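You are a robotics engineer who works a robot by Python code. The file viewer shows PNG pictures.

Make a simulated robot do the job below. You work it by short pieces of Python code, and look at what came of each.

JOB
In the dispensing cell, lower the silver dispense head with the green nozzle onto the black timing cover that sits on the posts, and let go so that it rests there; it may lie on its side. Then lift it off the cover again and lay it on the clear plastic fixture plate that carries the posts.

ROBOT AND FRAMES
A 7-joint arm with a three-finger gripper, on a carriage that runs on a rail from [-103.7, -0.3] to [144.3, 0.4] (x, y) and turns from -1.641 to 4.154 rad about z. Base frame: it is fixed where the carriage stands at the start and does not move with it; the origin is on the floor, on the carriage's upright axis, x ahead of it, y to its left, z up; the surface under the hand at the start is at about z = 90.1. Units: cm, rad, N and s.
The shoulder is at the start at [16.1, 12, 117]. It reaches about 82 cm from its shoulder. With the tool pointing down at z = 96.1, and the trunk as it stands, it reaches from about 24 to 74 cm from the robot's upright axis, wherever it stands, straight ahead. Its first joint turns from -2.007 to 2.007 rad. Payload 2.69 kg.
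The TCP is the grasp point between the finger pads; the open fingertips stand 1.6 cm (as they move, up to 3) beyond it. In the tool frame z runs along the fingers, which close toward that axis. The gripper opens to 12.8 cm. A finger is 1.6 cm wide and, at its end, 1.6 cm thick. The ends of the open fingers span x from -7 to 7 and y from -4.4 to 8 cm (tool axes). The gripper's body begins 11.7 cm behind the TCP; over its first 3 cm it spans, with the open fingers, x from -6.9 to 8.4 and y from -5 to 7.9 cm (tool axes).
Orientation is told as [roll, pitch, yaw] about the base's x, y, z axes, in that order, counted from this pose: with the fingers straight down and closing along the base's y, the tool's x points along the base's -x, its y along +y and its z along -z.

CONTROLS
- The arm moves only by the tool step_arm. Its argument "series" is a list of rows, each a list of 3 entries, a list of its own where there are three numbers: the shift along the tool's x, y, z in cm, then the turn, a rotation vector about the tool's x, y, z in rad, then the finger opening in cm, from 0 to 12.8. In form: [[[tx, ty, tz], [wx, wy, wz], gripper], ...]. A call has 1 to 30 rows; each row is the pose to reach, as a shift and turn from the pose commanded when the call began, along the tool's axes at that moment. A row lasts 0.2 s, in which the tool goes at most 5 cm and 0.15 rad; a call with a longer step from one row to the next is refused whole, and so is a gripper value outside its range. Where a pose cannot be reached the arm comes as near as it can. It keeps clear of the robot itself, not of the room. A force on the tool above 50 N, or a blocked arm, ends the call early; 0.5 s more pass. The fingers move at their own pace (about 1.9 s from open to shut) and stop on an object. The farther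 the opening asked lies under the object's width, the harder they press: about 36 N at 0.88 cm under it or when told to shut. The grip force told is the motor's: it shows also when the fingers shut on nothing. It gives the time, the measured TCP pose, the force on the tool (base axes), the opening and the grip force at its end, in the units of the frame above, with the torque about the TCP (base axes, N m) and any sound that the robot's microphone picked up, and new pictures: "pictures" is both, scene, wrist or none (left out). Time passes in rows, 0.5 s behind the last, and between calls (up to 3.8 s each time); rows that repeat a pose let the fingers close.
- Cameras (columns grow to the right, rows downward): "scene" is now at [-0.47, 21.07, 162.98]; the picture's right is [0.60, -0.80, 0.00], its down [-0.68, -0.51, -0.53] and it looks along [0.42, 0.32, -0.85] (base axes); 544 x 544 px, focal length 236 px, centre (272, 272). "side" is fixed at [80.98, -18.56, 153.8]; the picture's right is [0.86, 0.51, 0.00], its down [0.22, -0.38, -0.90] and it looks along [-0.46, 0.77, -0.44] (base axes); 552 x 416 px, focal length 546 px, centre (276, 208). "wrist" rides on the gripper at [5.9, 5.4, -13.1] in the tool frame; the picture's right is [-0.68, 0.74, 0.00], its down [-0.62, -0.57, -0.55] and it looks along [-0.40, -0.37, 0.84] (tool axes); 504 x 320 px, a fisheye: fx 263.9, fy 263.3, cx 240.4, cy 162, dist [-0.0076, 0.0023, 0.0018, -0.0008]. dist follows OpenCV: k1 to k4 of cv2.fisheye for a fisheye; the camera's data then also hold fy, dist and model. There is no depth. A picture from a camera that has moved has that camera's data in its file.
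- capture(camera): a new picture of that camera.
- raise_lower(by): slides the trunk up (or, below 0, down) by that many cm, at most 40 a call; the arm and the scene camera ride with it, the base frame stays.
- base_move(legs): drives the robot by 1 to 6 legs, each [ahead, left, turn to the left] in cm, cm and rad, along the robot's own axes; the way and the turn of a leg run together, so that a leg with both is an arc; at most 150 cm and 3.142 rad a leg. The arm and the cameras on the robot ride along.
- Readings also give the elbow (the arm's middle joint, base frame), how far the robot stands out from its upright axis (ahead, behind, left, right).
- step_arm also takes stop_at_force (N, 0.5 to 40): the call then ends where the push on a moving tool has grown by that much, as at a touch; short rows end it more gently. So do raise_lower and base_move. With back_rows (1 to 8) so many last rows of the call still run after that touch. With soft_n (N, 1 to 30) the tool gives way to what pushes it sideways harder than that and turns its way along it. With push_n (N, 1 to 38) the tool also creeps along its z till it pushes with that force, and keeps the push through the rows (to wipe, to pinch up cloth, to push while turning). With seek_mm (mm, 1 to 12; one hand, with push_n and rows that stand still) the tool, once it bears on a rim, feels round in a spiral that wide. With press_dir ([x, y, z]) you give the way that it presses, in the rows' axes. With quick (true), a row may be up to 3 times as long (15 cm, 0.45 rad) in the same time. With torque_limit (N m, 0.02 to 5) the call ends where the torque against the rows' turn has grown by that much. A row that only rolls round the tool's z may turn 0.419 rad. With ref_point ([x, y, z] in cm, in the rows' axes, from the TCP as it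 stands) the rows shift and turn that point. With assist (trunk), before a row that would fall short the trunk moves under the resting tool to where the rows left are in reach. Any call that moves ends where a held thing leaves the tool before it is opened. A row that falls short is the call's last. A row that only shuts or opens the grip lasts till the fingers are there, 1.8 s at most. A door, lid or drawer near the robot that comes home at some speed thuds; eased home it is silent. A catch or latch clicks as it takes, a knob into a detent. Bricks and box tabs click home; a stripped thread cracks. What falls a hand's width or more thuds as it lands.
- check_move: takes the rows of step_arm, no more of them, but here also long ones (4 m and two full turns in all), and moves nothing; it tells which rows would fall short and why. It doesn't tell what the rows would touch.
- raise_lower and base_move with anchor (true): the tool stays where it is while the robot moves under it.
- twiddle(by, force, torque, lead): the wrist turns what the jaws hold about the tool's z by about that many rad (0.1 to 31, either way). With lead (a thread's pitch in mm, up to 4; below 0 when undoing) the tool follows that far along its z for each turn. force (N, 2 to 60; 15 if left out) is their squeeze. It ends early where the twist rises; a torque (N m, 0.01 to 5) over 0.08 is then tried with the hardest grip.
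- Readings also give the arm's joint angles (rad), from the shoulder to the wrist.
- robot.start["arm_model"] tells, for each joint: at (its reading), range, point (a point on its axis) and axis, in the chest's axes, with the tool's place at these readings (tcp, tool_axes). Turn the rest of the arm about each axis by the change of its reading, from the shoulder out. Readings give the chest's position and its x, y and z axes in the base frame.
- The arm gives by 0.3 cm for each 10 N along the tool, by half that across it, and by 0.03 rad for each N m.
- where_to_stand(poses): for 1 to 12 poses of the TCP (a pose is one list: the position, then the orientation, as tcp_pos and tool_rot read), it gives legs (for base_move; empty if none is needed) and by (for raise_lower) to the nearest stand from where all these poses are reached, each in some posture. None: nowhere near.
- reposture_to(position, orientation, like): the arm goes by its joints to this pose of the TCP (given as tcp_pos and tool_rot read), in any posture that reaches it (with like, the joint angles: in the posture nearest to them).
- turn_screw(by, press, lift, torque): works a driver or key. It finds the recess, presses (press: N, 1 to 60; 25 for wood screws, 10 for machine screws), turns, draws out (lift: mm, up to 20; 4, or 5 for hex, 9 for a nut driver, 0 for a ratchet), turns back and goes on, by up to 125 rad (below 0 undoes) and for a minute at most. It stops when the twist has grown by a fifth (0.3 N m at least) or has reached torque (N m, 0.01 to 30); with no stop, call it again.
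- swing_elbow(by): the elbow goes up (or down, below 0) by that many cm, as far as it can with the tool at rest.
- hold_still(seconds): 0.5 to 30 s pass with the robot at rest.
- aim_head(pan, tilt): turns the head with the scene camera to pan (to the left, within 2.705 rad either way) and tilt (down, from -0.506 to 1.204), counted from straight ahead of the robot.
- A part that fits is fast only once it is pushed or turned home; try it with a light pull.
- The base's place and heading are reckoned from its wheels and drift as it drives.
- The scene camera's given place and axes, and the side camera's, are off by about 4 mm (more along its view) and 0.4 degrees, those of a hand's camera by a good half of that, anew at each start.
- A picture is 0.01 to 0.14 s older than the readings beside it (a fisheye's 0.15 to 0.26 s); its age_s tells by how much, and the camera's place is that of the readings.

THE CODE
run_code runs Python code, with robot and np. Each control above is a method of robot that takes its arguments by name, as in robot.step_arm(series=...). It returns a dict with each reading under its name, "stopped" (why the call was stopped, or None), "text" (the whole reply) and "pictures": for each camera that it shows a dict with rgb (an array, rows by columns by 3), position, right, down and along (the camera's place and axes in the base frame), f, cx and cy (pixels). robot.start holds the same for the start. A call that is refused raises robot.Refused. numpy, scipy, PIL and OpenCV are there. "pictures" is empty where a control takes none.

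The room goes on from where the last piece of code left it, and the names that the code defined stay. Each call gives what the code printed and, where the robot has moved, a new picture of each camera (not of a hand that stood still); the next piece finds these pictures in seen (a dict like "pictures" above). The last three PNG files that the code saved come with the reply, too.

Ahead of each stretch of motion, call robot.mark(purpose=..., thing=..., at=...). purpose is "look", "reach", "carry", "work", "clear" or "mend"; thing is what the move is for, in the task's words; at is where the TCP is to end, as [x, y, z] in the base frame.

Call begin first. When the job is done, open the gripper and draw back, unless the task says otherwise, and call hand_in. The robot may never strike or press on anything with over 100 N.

Request:
begin()

```text
The code runs in /workdir/runs/start0.
t: 0.0
tcp_pos: [31.85, 36.28, 131.61]
tool_rot: [0.003, -0.002, -0.001]
force: [0.7, -0.1, -0.6]
torque: [-0.01, 0.04, 0.03]
opening: 12.8
finger_force: 0.0
joint angles: [-0.873, -0.124, 0.216, 0.901, -1.18, 2.737, -0.185]
elbow: [21.28, 19.88, 146.36]
trunk travel left (down, up): [-80.7, 18.3]
robot x, y, heading: [-0.02, 0.03, -0.001]
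stands out: [165.3, 124.8, 45.2, 21.9]
chest position: [0.09, 0.16, 118.87]
chest axes: [[1.0, 0.0, 0.0], [0.0, 1.0, 0.0], [0.0, 0.0, 1.0]]
head pan, tilt: [0.648, 1.014]
at 0 s; pictures: scene, wrist, side
```

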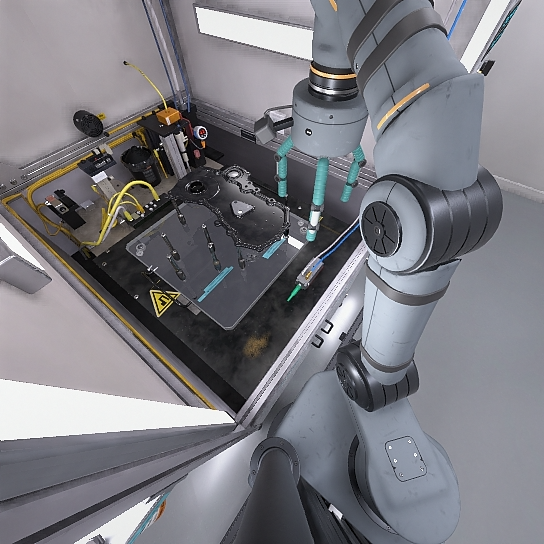

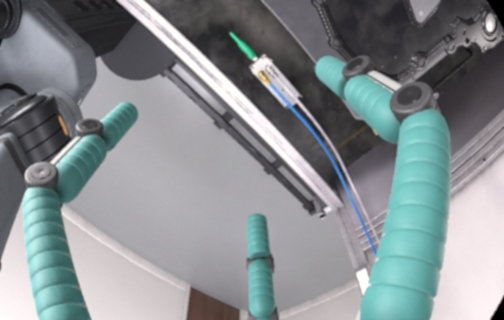

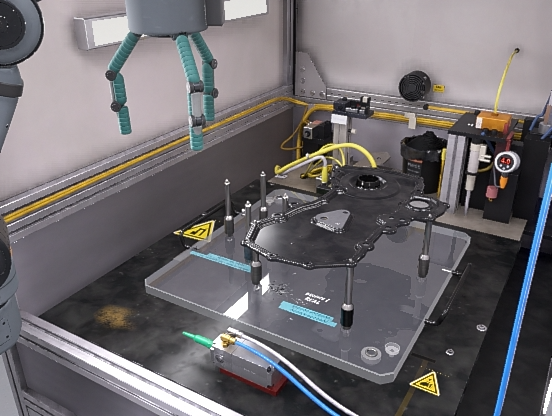

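```python
import numpy as np, cv2
from PIL import Image
S=robot.start
print(S.keys())
print(S['text'])
print(S['arm_model'])
for k,p in S['pictures'].items():
    print(k,{a:(b if a!='rgb' else b.shape) for a,b in p.items()})
def crop(p,box,s,name):
    im=Image.fromarray(p['rgb'] if isinstance(p,dict) else p).crop(box)
    im=im.resize((int(im.width*s),int(im.height*s)),Image.BICUBIC); im.save(name)
P=S['pictures']
crop(P['scene'],(110,140,380,370),4,'a.png')
crop(P['side'],(130,140,500,416),3,'b.png')
crop(P['wrist'],(180,0,504,260),3,'c.png')
```

```text
dict_keys(['stopped', 'text', 't', 'tcp_pos', 'tool_rot', 'force', 'torque', 'opening', 'finger_force', 'joint angles', 'elbow', 'trunk travel left (down, up)', 'robot x, y, heading', 'stands out', 'chest position', 'chest axes', 'head pan, tilt', 'pictures', 'arm_model'])
t: 0.0
tcp_pos: [31.85, 36.28, 131.61]
tool_rot: [0.003, -0.002, -0.001]
force: [0.7, -0.1, -0.6]
torque: [-0.01, 0.04, 0.03]
opening: 12.8
finger_force: 0.0
joint angles: [-0.873, -0.124, 0.216, 0.901, -1.18, 2.737, -0.185]
elbow: [21.28, 19.88, 146.36]
trunk travel left (down, up): [-80.7, 18.3]
robot x, y, heading: [-0.02, 0.03, -0.001]
stands out: [165.3, 124.8, 45.2, 21.9]
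chest position: [0.09, 0.16, 118.87]
chest axes: [[1.0, 0.0, 0.0], [0.0, 1.0, 0.0], [0.0, 0.0, 1.0]]
head pan, tilt: [0.648, 1.014]
{'at': [-0.87197, -0.12409, 0.21572, 0.89989, -1.18037, 2.7365, -0.18431], 'range': [[-1.95477, 1.95477], [-2.35619, 2.35619], [-0.31416, 2.70526], [0.03491, 2.56563], [-2.86234, 2.86234], [-2.86234, 2.86234], [-3.00197, 3.00197]], 'point': [[6.0, 0.0, -10.0], [16.1, 12.02, -2.0], [16.1, 12.02, 0.0], [21.31, 20.06, 27.3], [24.11, 24.39, 33.74], [31.85, 36.33, 40.71], [31.85, 36.34, 33.71]], 'axis': [[0.0, 0.0, -1.0], [0.0, 0.0, -1.0], [-0.8393, 0.5436, 0.0], [-0.8393, 0.5436, 0.0], [0.4882, 0.7539, 0.4397], [0.159, 0.8517, -0.4993], [-0.0001, 0.001, -1.0]], 'slides': [False, False, False, False, False, False, False], 'tcp': [31.84, 36.36, 12.71], 'tool_axes': [[-1.0, 0.0005, 0.0001], [0.0005, 1.0, 0.001], [-0.0001, 0.001, -1.0]]}
scene {'position': array([ -0.47,  21.07, 162.98]), 'right': array([ 0.6032, -0.7976,  0.    ]), 'down': array([-0.6771, -0.5121, -0.5285]), 'along': array([ 0.4215,  0.3188, -0.849 ]), 'f': 236.3, 'cx': 272.0, 'cy': 272.0, 'age_s': 0.023, 'rgb': (544, 544, 3)}
wrist {'position': array([ 25.86,  41.78, 144.49]), 'right': array([0.6776, 0.7354, 0.0015]), 'down': array([ 0.6149, -0.5676,  0.5474]), 'along': array([ 0.4034, -0.37  , -0.8368]), 'f': 263.9, 'cx': 240.4, 'cy': 162.0, 'fy': 263.3, 'dist': array([-0.0076,  0.0023,  0.0018, -0.0008]), 'model': 'fisheye', 'age_s': 0.193, 'rgb': (320, 504, 3)}
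side {'position': array([ 80.98, -18.56, 153.8 ]), 'right': array([0.8601, 0.5102, 0.    ]), 'down': array([ 0.2248, -0.379 , -0.8977]), 'along': array([-0.4579,  0.7721, -0.4407]), 'f': 545.6, 'cx': 276.0, 'cy': 208.0, 'age_s': 0.03, 'rgb': (416, 552, 3)}
at 0 s; pictures: a.png, b.png, c.png
```

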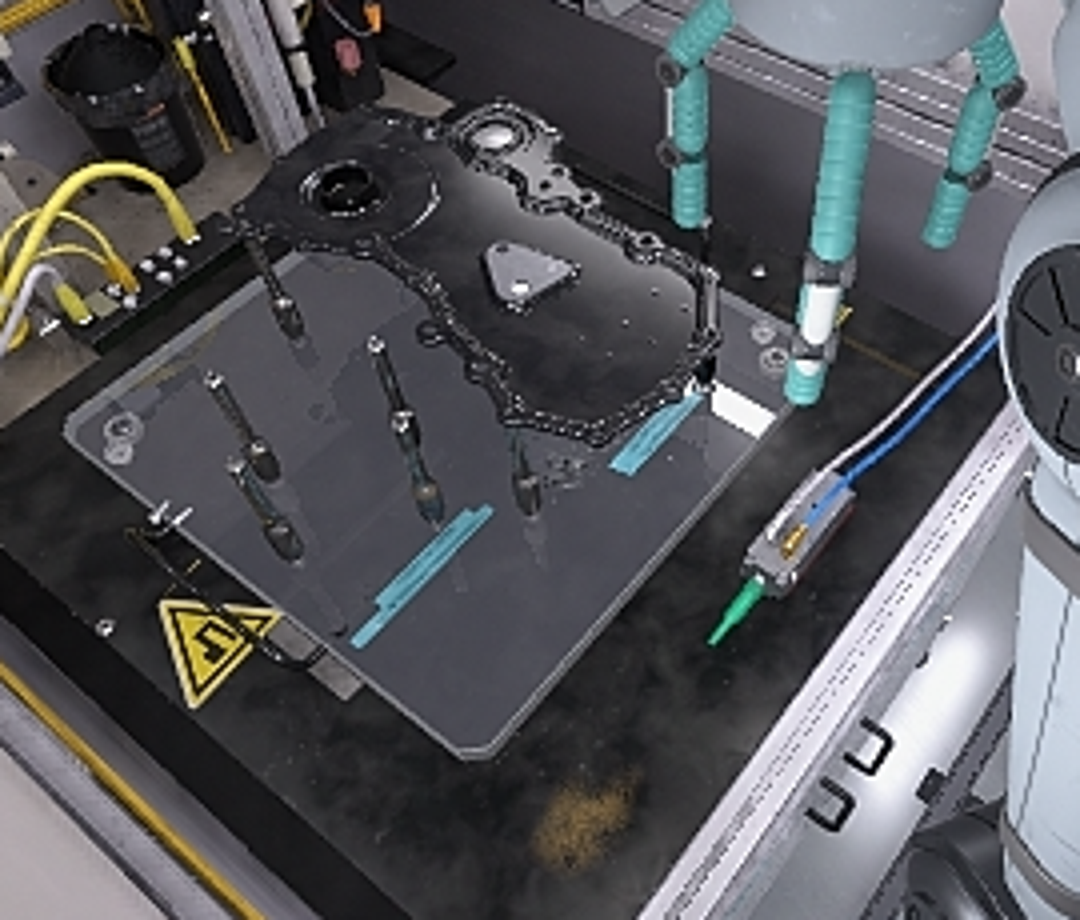

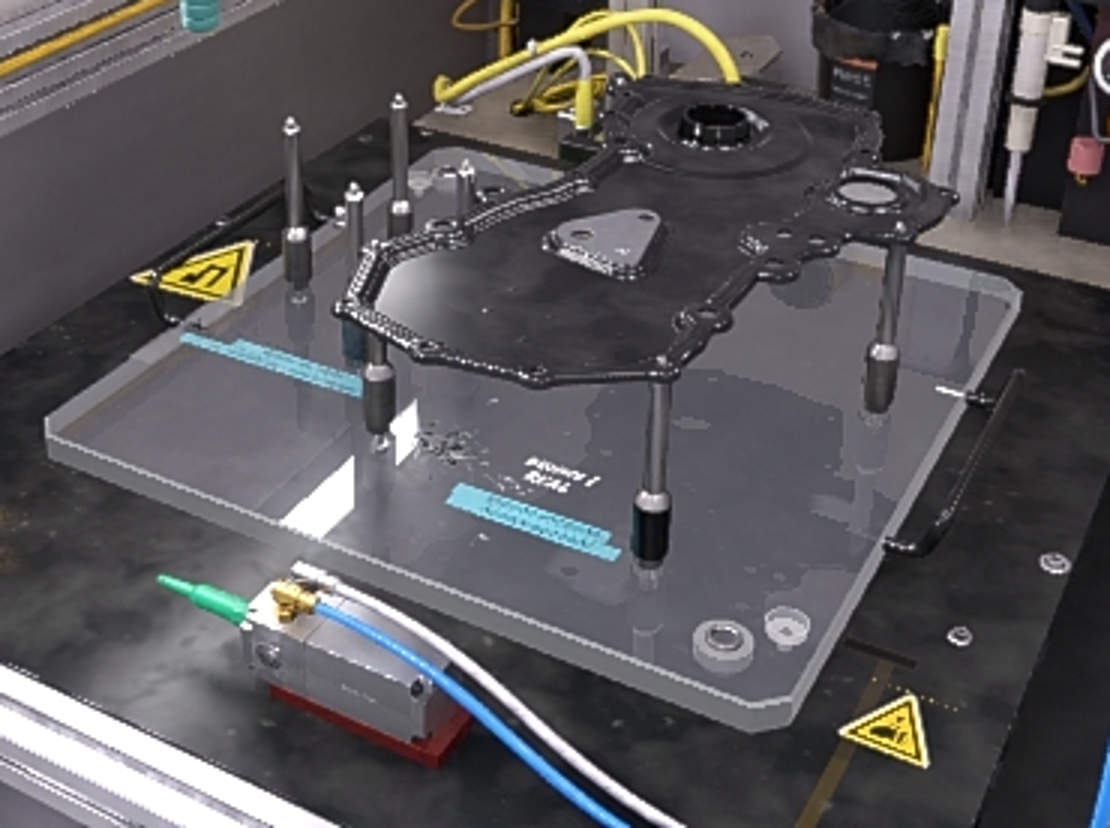

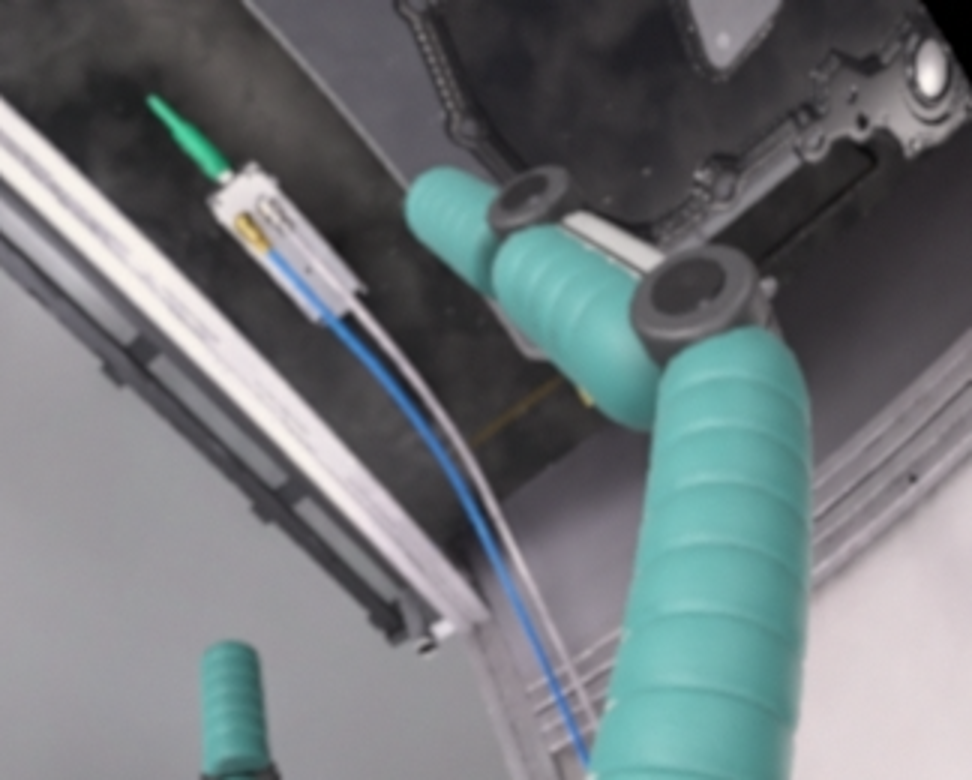

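```python
def ray(p,u,v):
    if p.get('model')=='fisheye':
        K=np.array([[p['f'],0,p['cx']],[0,p['fy'],p['cy']],[0,0,1.]])
        x,y=cv2.fisheye.undistortPoints(np.array([[[u,v]]],float),K,np.array(p['dist'],float))[0,0]
    else:
        x,y=(u-p['cx'])/p['f'],(v-p['cy'])/p['f']
    d=p['along']+x*p['right']+y*p['down']; return np.array(p['position'],float),d/np.linalg.norm(d)
def proj(p,X):
    d=np.array(X,float)-p['position']; c=np.array([d@p['right'],d@p['down'],d@p['along']])
    if p.get('model')=='fisheye':
        r=np.hypot(c[0],c[1]); th=np.arctan2(r,c[2]); k=p['dist']
        td=th*(1+k[0]*th**2+k[1]*th**4+k[2]*th**6+k[3]*th**8)
        return np.array([p['cx']+p['f']*td*c[0]/r,p['cy']+p['fy']*td*c[1]/r])
    return np.array([p['cx']+p['f']*c[0]/c[2],p['cy']+p['f']*c[1]/c[2]])
def tri(*obs):
    A=np.zeros((3,3));b=np.zeros(3);R=[]
    for p,u,v in obs:
        o,d=ray(p,u,v);M=np.eye(3)-np.outer(d,d);A+=M;b+=M@o;R.append((o,M))
    X=np.linalg.solve(A,b); return X.round(2),[round(float(np.linalg.norm(M@(X-o))),2) for o,M in R]
def onz(p,u,v,z):
    o,d=ray(p,u,v); return (o+d*(z-o[2])/d[2]).round(2)
sc,sd,wr=P['scene'],P['side'],P['wrist']
A=lambda x,y:(sc,110+x/4-.5,140+y/4-.5)
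B=lambda x,y:(sd,130+x/3-.5,140+y/3-.5)
C=lambda x,y:(wr,180+x/3-.5,y/3-.5)
print('tip',tri(A(711,643),B(160,578),C(150,97)))
print('nozzle base',tri(A(755,586),B(246,612),C(222,174)))
print('brass',tri(A(792,545),B(290,597),C(248,230)))
print('plate corner near-left',tri(A(478,752),B(47,425)))
print('plate tri hole',tri(A(520,288),B(581,235)))
print('tri hole 2',tri(A(502,250),B(647,217)))
print('big hole',tri(A(342,187),B(716,119)))
print('small hole',tri(A(492,137),B(868,190),C(930,68)))
print('post1',tri(A(236,466),B(291,123)))
print('post2',tri(A(213,379),B(399,99)))
print('post3',tri(A(376,343),B(466,166)))
print('post4',tri(A(400,420),B(354,188)))
print('bush',tri(A(773,358),B(724,635)))
crop(sc,(275,240,345,315),12,'a.png')
crop(sd,(170,310,330,416),7,'b.png')
crop(wr,(215,15,325,125),8,'c.png')
```

```text
tip (array([28.39, 37.37, 93.02]), [0.54, 0.64, 0.7])
nozzle base (array([34.91, 37.27, 93.36]), [0.4, 0.44, 0.38])
brass (array([38.37, 36.4 , 96.37]), [0.51, 0.69, 0.58])
plate corner near-left (array([11.  , 46.76, 91.9 ]), [0.63, 0.63])
plate tri hole (array([ 40.96,  66.41, 105.55]), [0.27, 0.27])
tri hole 2 (array([ 43.58,  70.82, 105.57]), [0.32, 0.32])
big hole (array([ 41.16,  88.66, 105.37]), [0.41, 0.41])
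small hole (array([ 54.53,  82.45, 105.24]), [0.43, 0.57, 0.69])
post1 (array([ 14.25,  71.57, 105.37]), [0.59, 0.59])
post2 (array([ 18.73,  79.68, 105.39]), [0.51, 0.51])
post3 (array([ 29.23,  71.88, 105.42]), [0.37, 0.37])
post4 (array([ 24.65,  64.49, 105.6 ]), [0.42, 0.42])
bush (array([58.26, 50.25, 92.34]), [0.28, 0.28])
at 0 s; pictures: a.png, b.png, c.png
```

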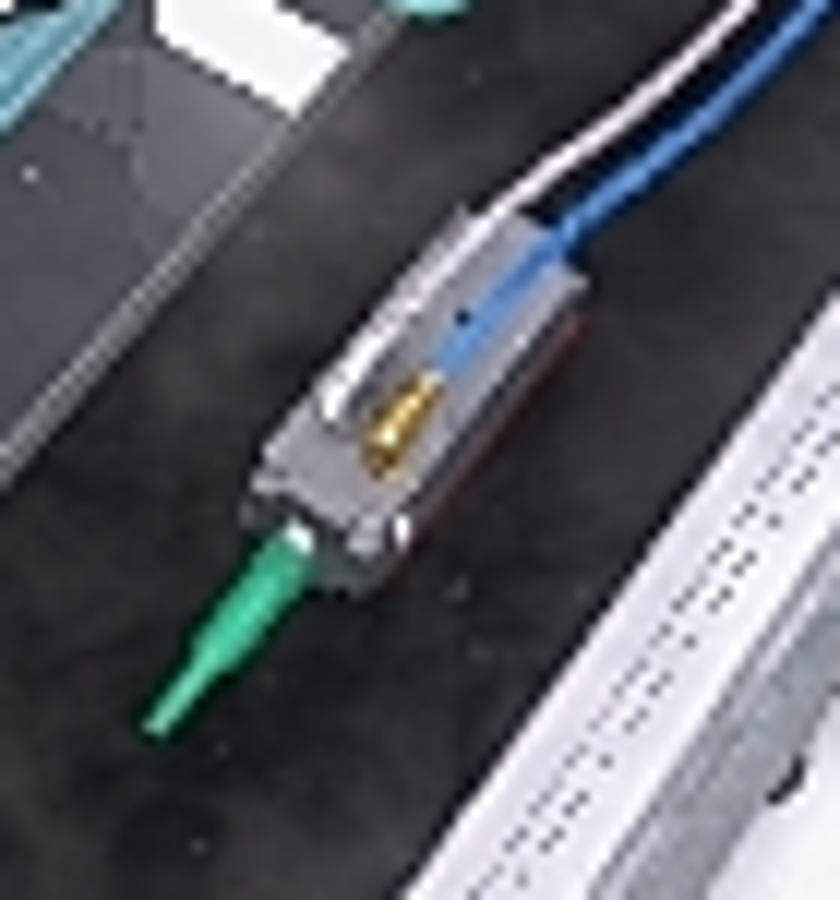

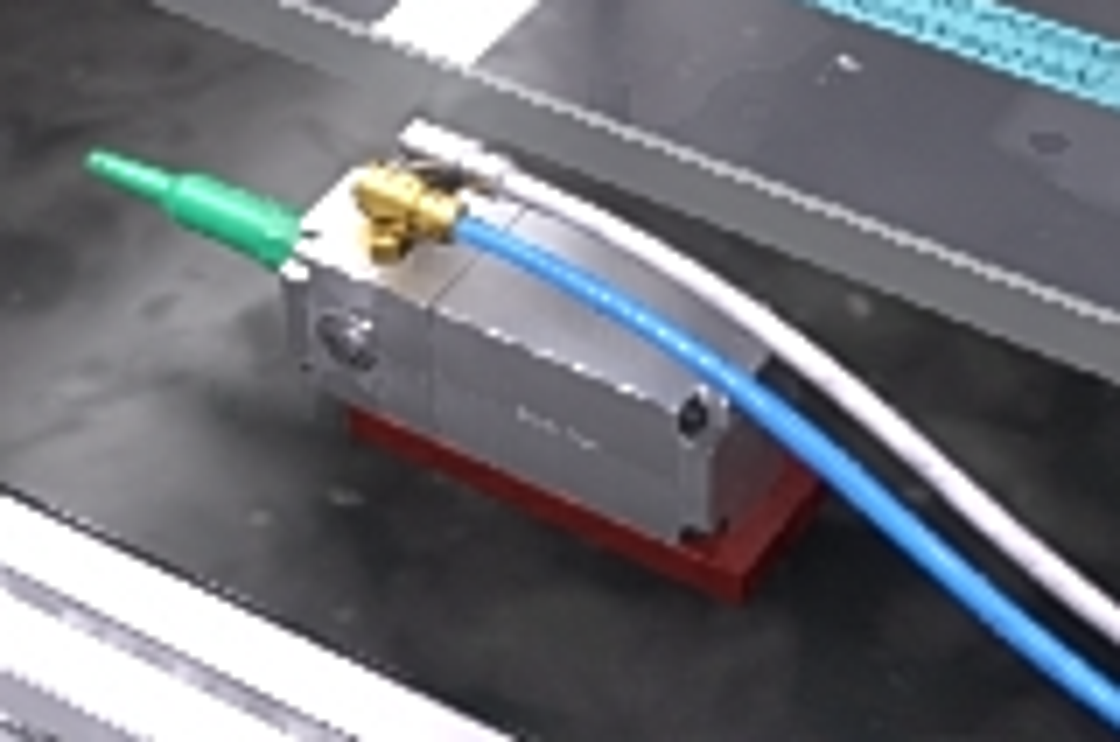

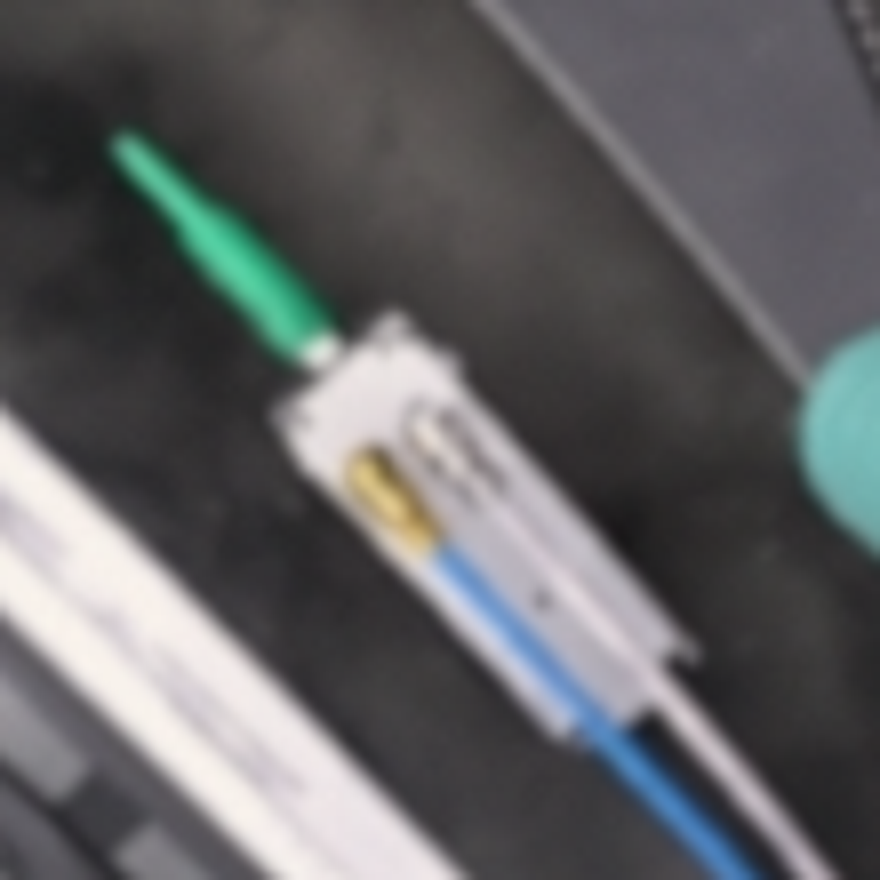

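```python
A2=lambda x,y:(sc,275+x/12-.5,240+y/12-.5)
B2=lambda x,y:(sd,170+x/7-.5,310+y/7-.5)
C2=lambda x,y:(wr,215+x/8-.5,15+y/8-.5)
print('top front near',tri(A2(368,545),B2(285,265),C2(272,415)))
print('top rear near',tri(A2(590,280),B2(715,410),C2(565,745)))
print('top rear far',tri(A2(470,205),B2(795,320),C2(700,655)))
print('top front far',tri(A2(255,475),C2(395,312)))
for n,a in dict(fn=(368,545),rn=(590,280),rf=(470,205),ff=(255,475)).items(): print('sc',n,onz(*A2(*a),95.2))
for n,a in dict(fn=(272,415),rn=(565,745),rf=(700,655),ff=(395,312)).items(): print('wr',n,onz(*C2(*a),95.2))
for n,a in dict(fn=(285,265),rn=(715,410),seam=(432,307),seamfar=(530,205)).items(): print('sd',n,onz(*B2(*a),95.2))
for n,a in dict(rb1=(350,437),rb2=(740,603),rb3=(830,490)).items(): print('sd red',n,onz(*B2(*a),90.1))
def ortho(p,z,x0,x1,y0,y1,s):
    xs=np.arange(x0,x1,1/s);ys=np.arange(y1,y0,-1/s)
    X,Y=np.meshgrid(xs,ys);D=np.stack([X,Y,np.full_like(X,z)],-1)-p['position']
    cx,cy,cz=D@p['right'],D@p['down'],D@p['along']
    if p.get('model')=='fisheye':
        r=np.hypot(cx,cy)+1e-9;th=np.arctan2(r,cz);k=p['dist'];td=th*(1+k[0]*th**2+k[1]*th**4+k[2]*th**6+k[3]*th**8)
        u=p['cx']+p['f']*td*cx/r;v=p['cy']+p['fy']*td*cy/r
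    else:
        u=p['cx']+p['f']*cx/cz;v=p['cy']+p['f']*cy/cz
    im=cv2.remap(np.ascontiguousarray(p['rgb']),u.astype('f4'),v.astype('f4'),cv2.INTER_CUBIC)
    return im
def grid(im,x0,x1,y0,y1,s,g=5):
    im=im.copy();ov=im.copy()
    for x in np.arange(np.ceil(x0/g)*g,x1,g):
        cv2.line(ov,(int((x-x0)*s),0),(int((x-x0)*s),im.shape[0]),(255,255,0),1);cv2.putText(im,'%g'%x,(int((x-x0)*s)+2,12),0,.4,(255,60,60),1);cv2.putText(ov,'%g'%x,(int((x-x0)*s)+2,12),0,.4,(255,60,60),1)
    for y in np.arange(np.ceil(y0/g)*g,y1,g):
        cv2.line(ov,(0,int((y1-y)*s)),(im.shape[1],int((y1-y)*s)),(255,255,0),1);cv2.putText(im,'%g'%y,(2,int((y1-y)*s)-2),0,.4,(255,60,60),1);cv2.putText(ov,'%g'%y,(2,int((y1-y)*s)-2),0,.4,(255,60,60),1)
    return cv2.addWeighted(im,.75,ov,.25,0)
def so(p,z,box,s,name,g=5,gam=1):
    im=ortho(p,z,*box,s); im=(255*(im/255.)**gam).astype('u1')
    Image.fromarray(grid(im,*box,s,g)).save(name)
so(sc,104.7,(20,70,45,100),18,'a.png',gam=.7)
so(sd,104.7,(20,70,45,100),18,'b.png',gam=.7)
so(sc,92,(0,80,20,100),13,'c.png',gam=.8)
```

```text
top front near (array([35.83, 35.48, 94.32]), [0.56, 0.59, 0.78])
top rear near (array([47.14, 35.37, 94.79]), [0.78, 1.06, 0.82])
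top rear far (array([47.32, 39.39, 94.63]), [0.61, 0.59, 0.61])
top front far (array([35.31, 38.99, 95.16]), [0.59, 0.59])
sc fn [35.75 34.88 95.2 ]
sc rn [46.95 34.51 95.2 ]
sc rf [47.13 38.68 95.2 ]
sc ff [35.72 38.57 95.2 ]
wr fn [34.88 35.63 95.2 ]
wr rn [46.09 35.46 95.2 ]
wr rf [46.44 39.57 95.2 ]
wr ff [34.91 39.44 95.2 ]
sd fn [36.88 35.12 95.2 ]
sd rn [47.79 36.11 95.2 ]
sd seam [40.59 35.68 95.2 ]
sd seamfar [40.55 39.73 95.2 ]
sd red rb1 [37.99 35.72 90.1 ]
sd red rb2 [48.53 35.92 90.1 ]
sd red rb3 [48.53 39.97 90.1 ]
at 0 s; pictures: a.png, b.png, c.png
```

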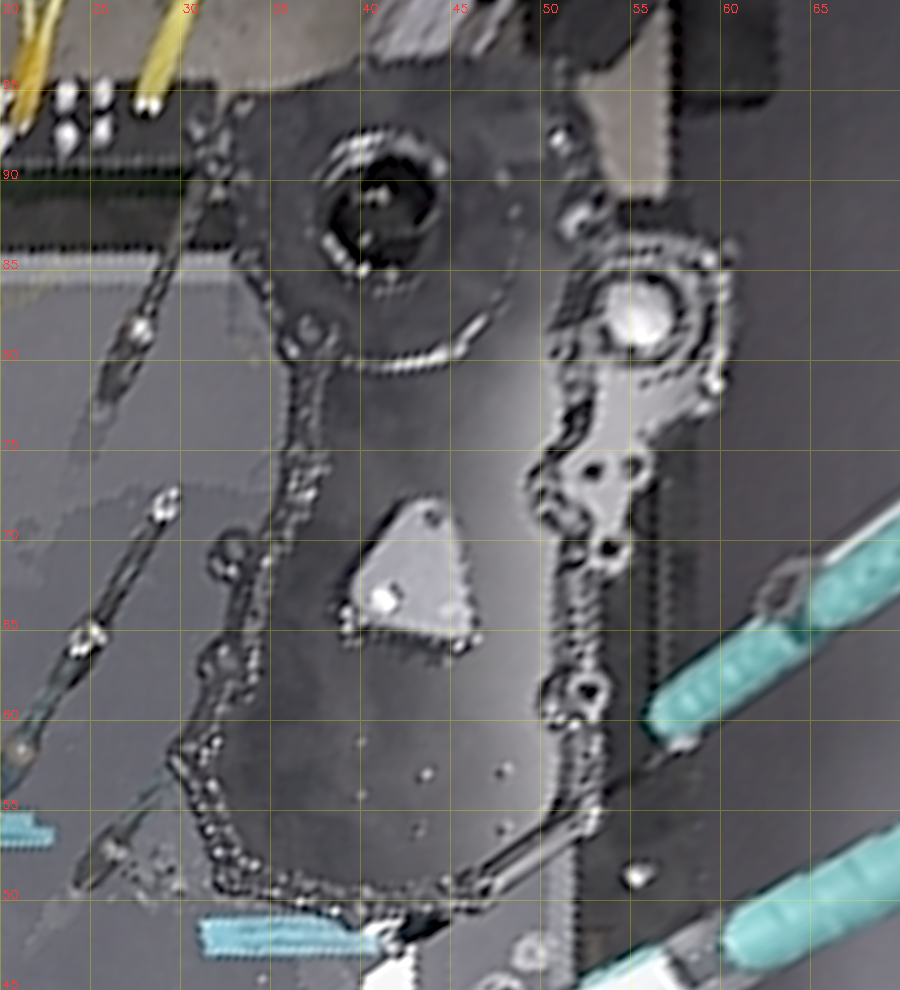

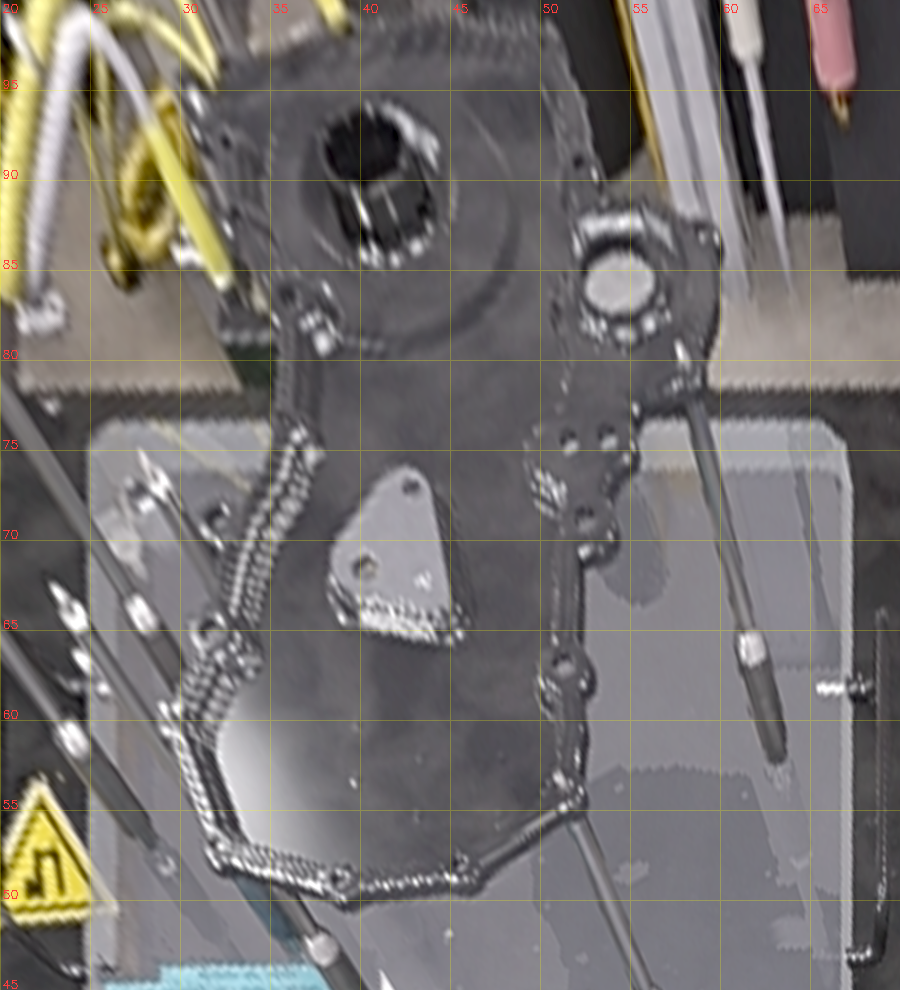

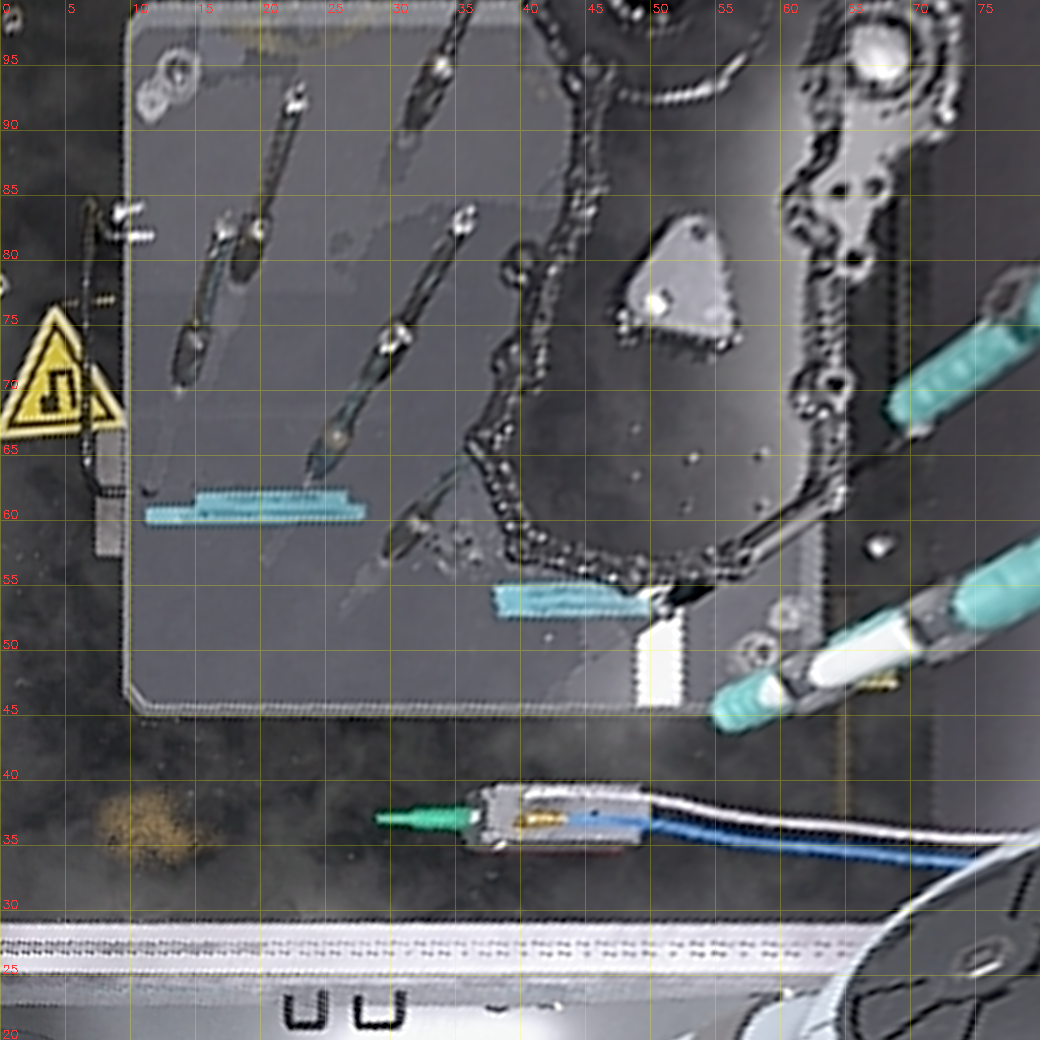

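```python
crop(sc,(272,0,544,272),4,'a.png')
crop(sd,(0,0,552,416),2,'b.png')
crop(wr,(0,0,504,320),2.2,'c.png')
print(robot.where_to_stand(poses=[[41.5,36.5,94,0,0,0],[42,57.5,108,0,0,0],[42,57.5,116,0,0,0],[22,50.5,96,0,0,0],[22,50,114,0,0,0]]))
```

```text
{'stopped': None, 'text': 'legs: [[22.21, 0.07, 0.0], [0.0, 0.0, 0.262]]\nby: 10.0', 'legs': [[22.21, 0.07, 0.0], [0.0, 0.0, 0.262]], 'by': 10.0, 'pictures': {}}
at 0 s; pictures: scene, wrist, side, a.png, b.png, c.png
```

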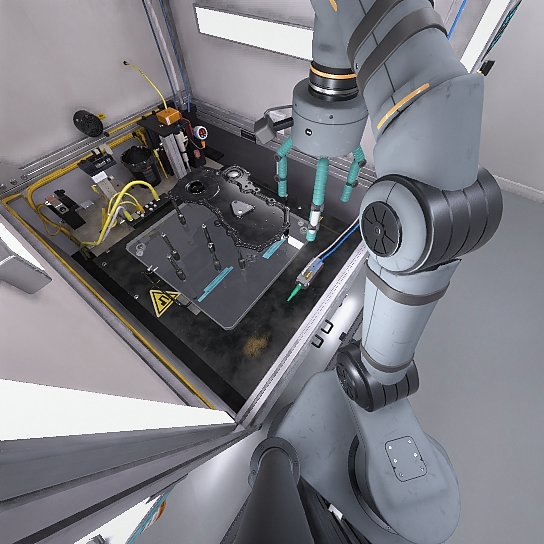

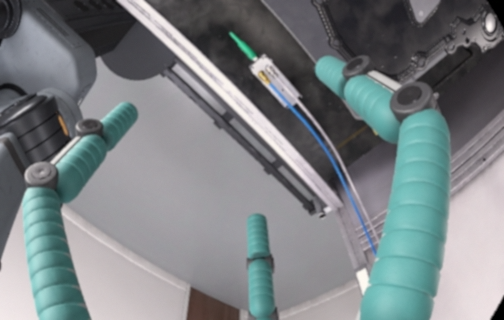

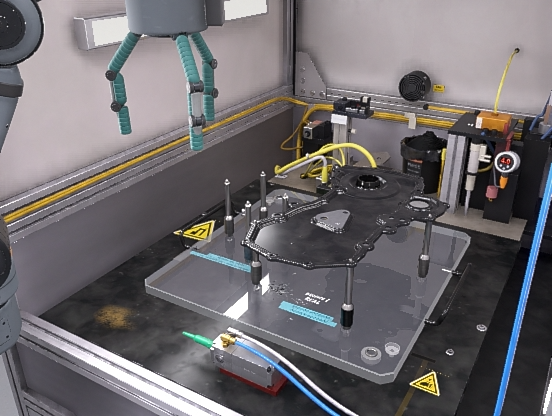

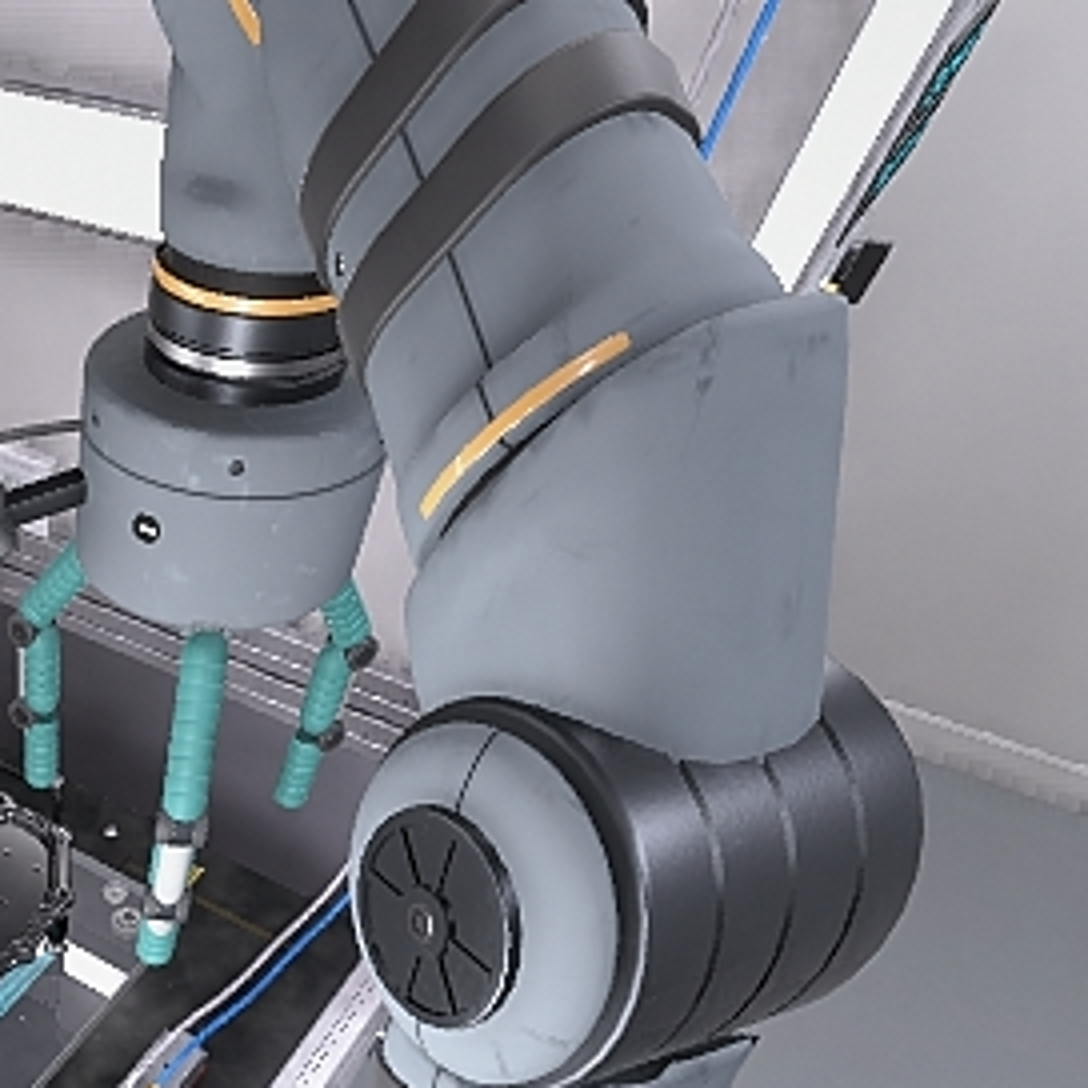

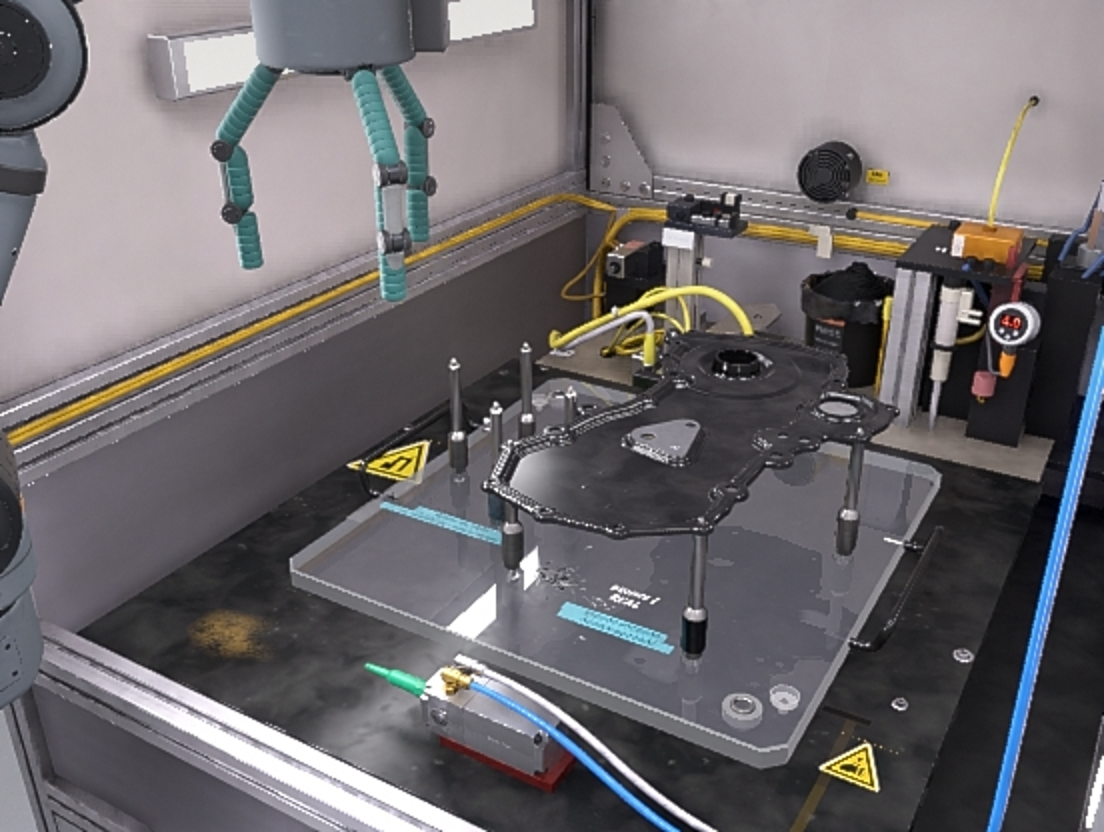

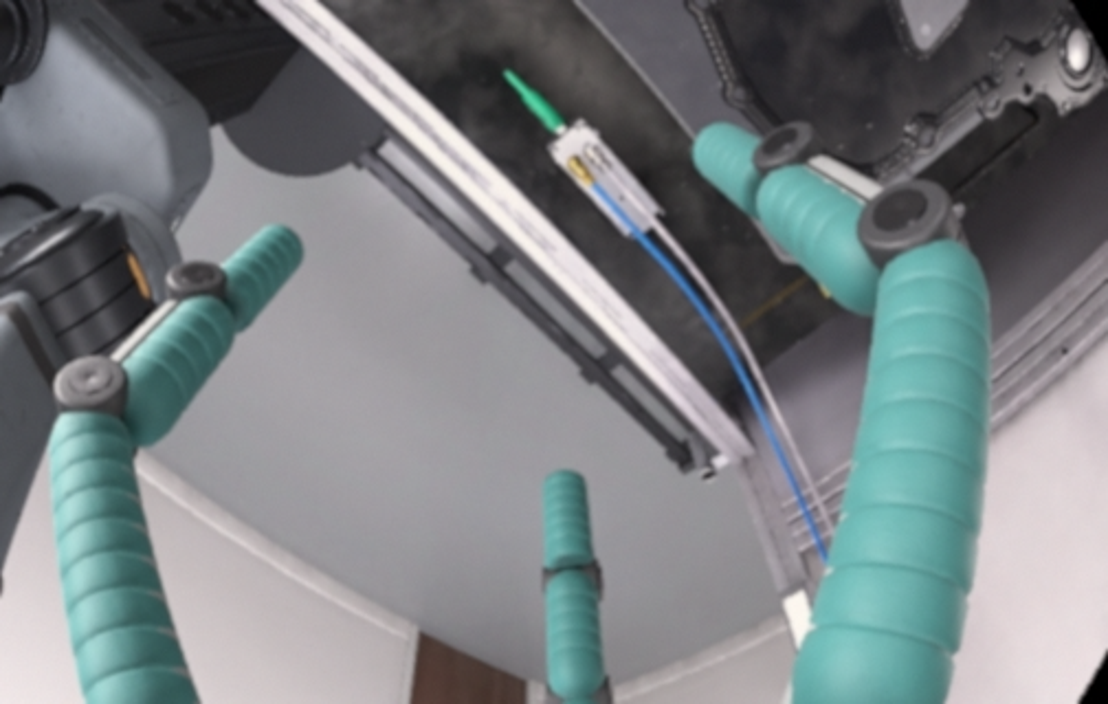

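```python
from scipy.spatial.transform import Rotation as Rot
R0=np.diag([-1.,1,-1])
def Rof(rpy): return Rot.from_euler('xyz',rpy).as_matrix()@R0
cur=dict(p=np.array(S['tcp_pos'],float),R=Rof(S['tool_rot']))
def rows_of(way,p0=None,Rc=None):
    p0=cur['p'] if p0 is None else p0; Rc=cur['R'] if Rc is None else Rc
    return [[(Rc.T@(np.array(p,float)-p0)).tolist(),Rot.from_matrix(Rc.T@Rof(r)).as_rotvec().tolist(),float(g)] for p,r,g in way]
Z=[0,0,0]
pts=[[41.5,36.5,105],[41.5,36.5,94],[41.5,36.5,114],[42,57.5,114],[42,57.5,108],[42,57.5,114],[35,42,114],[22,48,108],[22,50.5,96],[22,48,118]]
print(robot.check_move(series=rows_of([(p,Z,10) for p in pts]))['text'])
for p in pts: print(p,robot.where_to_stand(poses=[p+Z])['text'].replace('\n',' '))
```

```text
would fall short: row 4, 5, 6, 7 (row 4: the arm is stretched; short by 6.4 cm and 0.0 rad; another posture of the arm reaches the last pose; with assist the robot looks for a place from which the rows are in reach)
[41.5, 36.5, 105] legs: [] by: 0.0
[41.5, 36.5, 94] legs: [] by: 0.0
[41.5, 36.5, 114] legs: [] by: 0.0
[42, 57.5, 114] legs: [[22.21, 0.07, 0.0], [0.0, 0.0, 0.524]] by: 10.0
[42, 57.5, 108] legs: [[22.21, 0.07, 0.0], [0.0, 0.0, 0.262]] by: 10.0
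[42, 57.5, 114] legs: [[22.21, 0.07, 0.0], [0.0, 0.0, 0.524]] by: 10.0
[35, 42, 114] legs: [] by: 0.0
[22, 48, 108] legs: [] by: 0.0
[22, 50.5, 96] legs: [] by: 0.0
[22, 48, 118] legs: [] by: 10.0
at 0 s; pictures: scene, wrist, side
```

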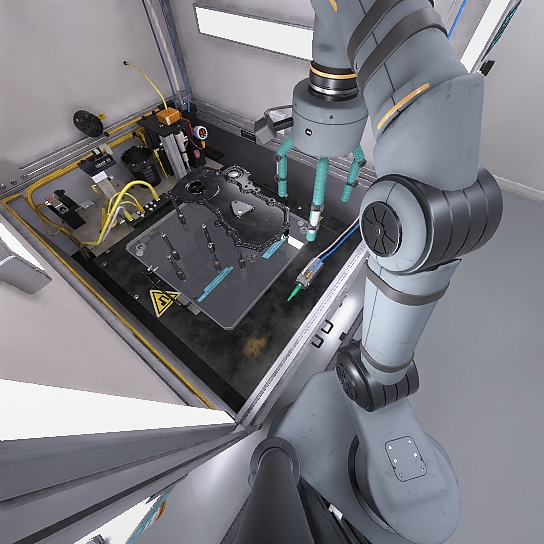

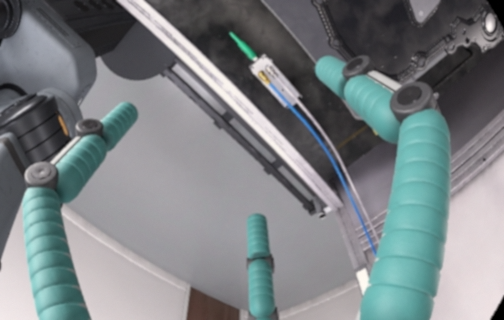

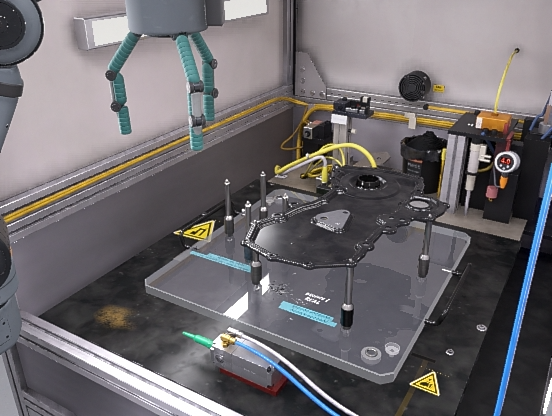

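```python
M=S['arm_model']
def fk(q):
    pts=[np.array(p,float) for p in M['point']];ax=[np.array(a,float)/np.linalg.norm(a) for a in M['axis']]
    R=np.eye(3);t=np.zeros(3);out=[]
    for i in range(7):
        out.append(R@pts[i]+t)
        Ri=Rot.from_rotvec(ax[i]*(q[i]-M['at'][i])).as_matrix()
        t=R@(pts[i]-Ri@pts[i])+t;R=R@Ri
    return R@np.array(M['tcp'])+t,R@np.array(M['tool_axes']).T,out
for q4 in [.035,.3,.6,.9,1.2,1.6,2,2.56]:
    q=list(M['at']);q[3]=q4;o=fk(q)[2];print(q4,np.linalg.norm(o[5]-o[2]).round(1))
# hose: plane through scene line with side rays
def plane(p,a,b):
    o,d1=ray(p,*a);_,d2=ray(p,*b);n=np.cross(d1,d2);return o,n/np.linalg.norm(n)
def hit(pl,p,u,v):
    o,d=ray(p,u,v);return (o+d*((pl[0]-o)@pl[1])/(d@pl[1])).round(1)
pl=plane(sd,(500,414),(551,175))
print('hose up',hit(pl,sc,272+705/4,155/4),hit(pl,sc,272+772/4,2/4),hit(pl,wr,825/2.2,555/2.2))
# sill: inner top edge
def ony(p,u,v,y):
    o,d=ray(p,u,v); return (o+d*(y-o[1])/d[1]).round(1)
pl=plane(sc,(110+668/4,140+915/4),(110+1008/4,140+402/4))
print('sill inner',hit(pl,sd,22,313),hit(pl,sd,204,414))
pl=plane(sc,(110+735/4,140+915/4),(110+1030/4,140+462/4))
print('sill outer',hit(pl,sd,22,326),hit(pl,sd,170,414))
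print('left post',onz(sc,237,420,95),onz(sc,237,420,100))
ch=np.array(S['chest position'])
for i,p in enumerate(fk(M['at'])[2]): print(i,(p+ch).round(1),proj(sc,p+ch).round(),proj(sd,p+ch).round())
crop(sc,(200,272,544,544),3,'a.png')
crop(sd,(0,180,230,416),4,'b.png')
```

```text
0.035 52.1
0.3 52.5
0.6 51.8
0.9 50.0
1.2 47.0
1.6 41.5
2 34.3
2.56 22.3
hose up [ 78.9  32.9 146.1] [ 78.7  33.  151.7] [ 79.6  33.4 112.6]
sill inner [ 0.8 26.9 93.4] [40.4 28.2 88.8]
sill outer [ 6.1 23.3 95.1] [37.9 23.7 91.6]
left post [-5.77 27.76 95.  ] [ -5.38  27.27 100.  ]
0 [  6.1   0.2 108.9] [388. 468.] [-161.  339.]
1 [ 16.2  12.2 116.9] [365. 368.] [-38. 262.]
2 [ 16.2  12.2 118.9] [369. 366.] [-42. 249.]
3 [ 21.4  20.2 146.2] [413. 216.] [-7. 17.]
4 [ 24.2  24.6 152.6] [413. 121.] [ 31. -48.]
5 [ 31.9  36.5 159.6] [352. -37.] [ 153. -116.]
6 [ 31.9  36.5 152.6] [334.  62.] [159. -49.]
at 0 s; pictures: a.png, b.png
```

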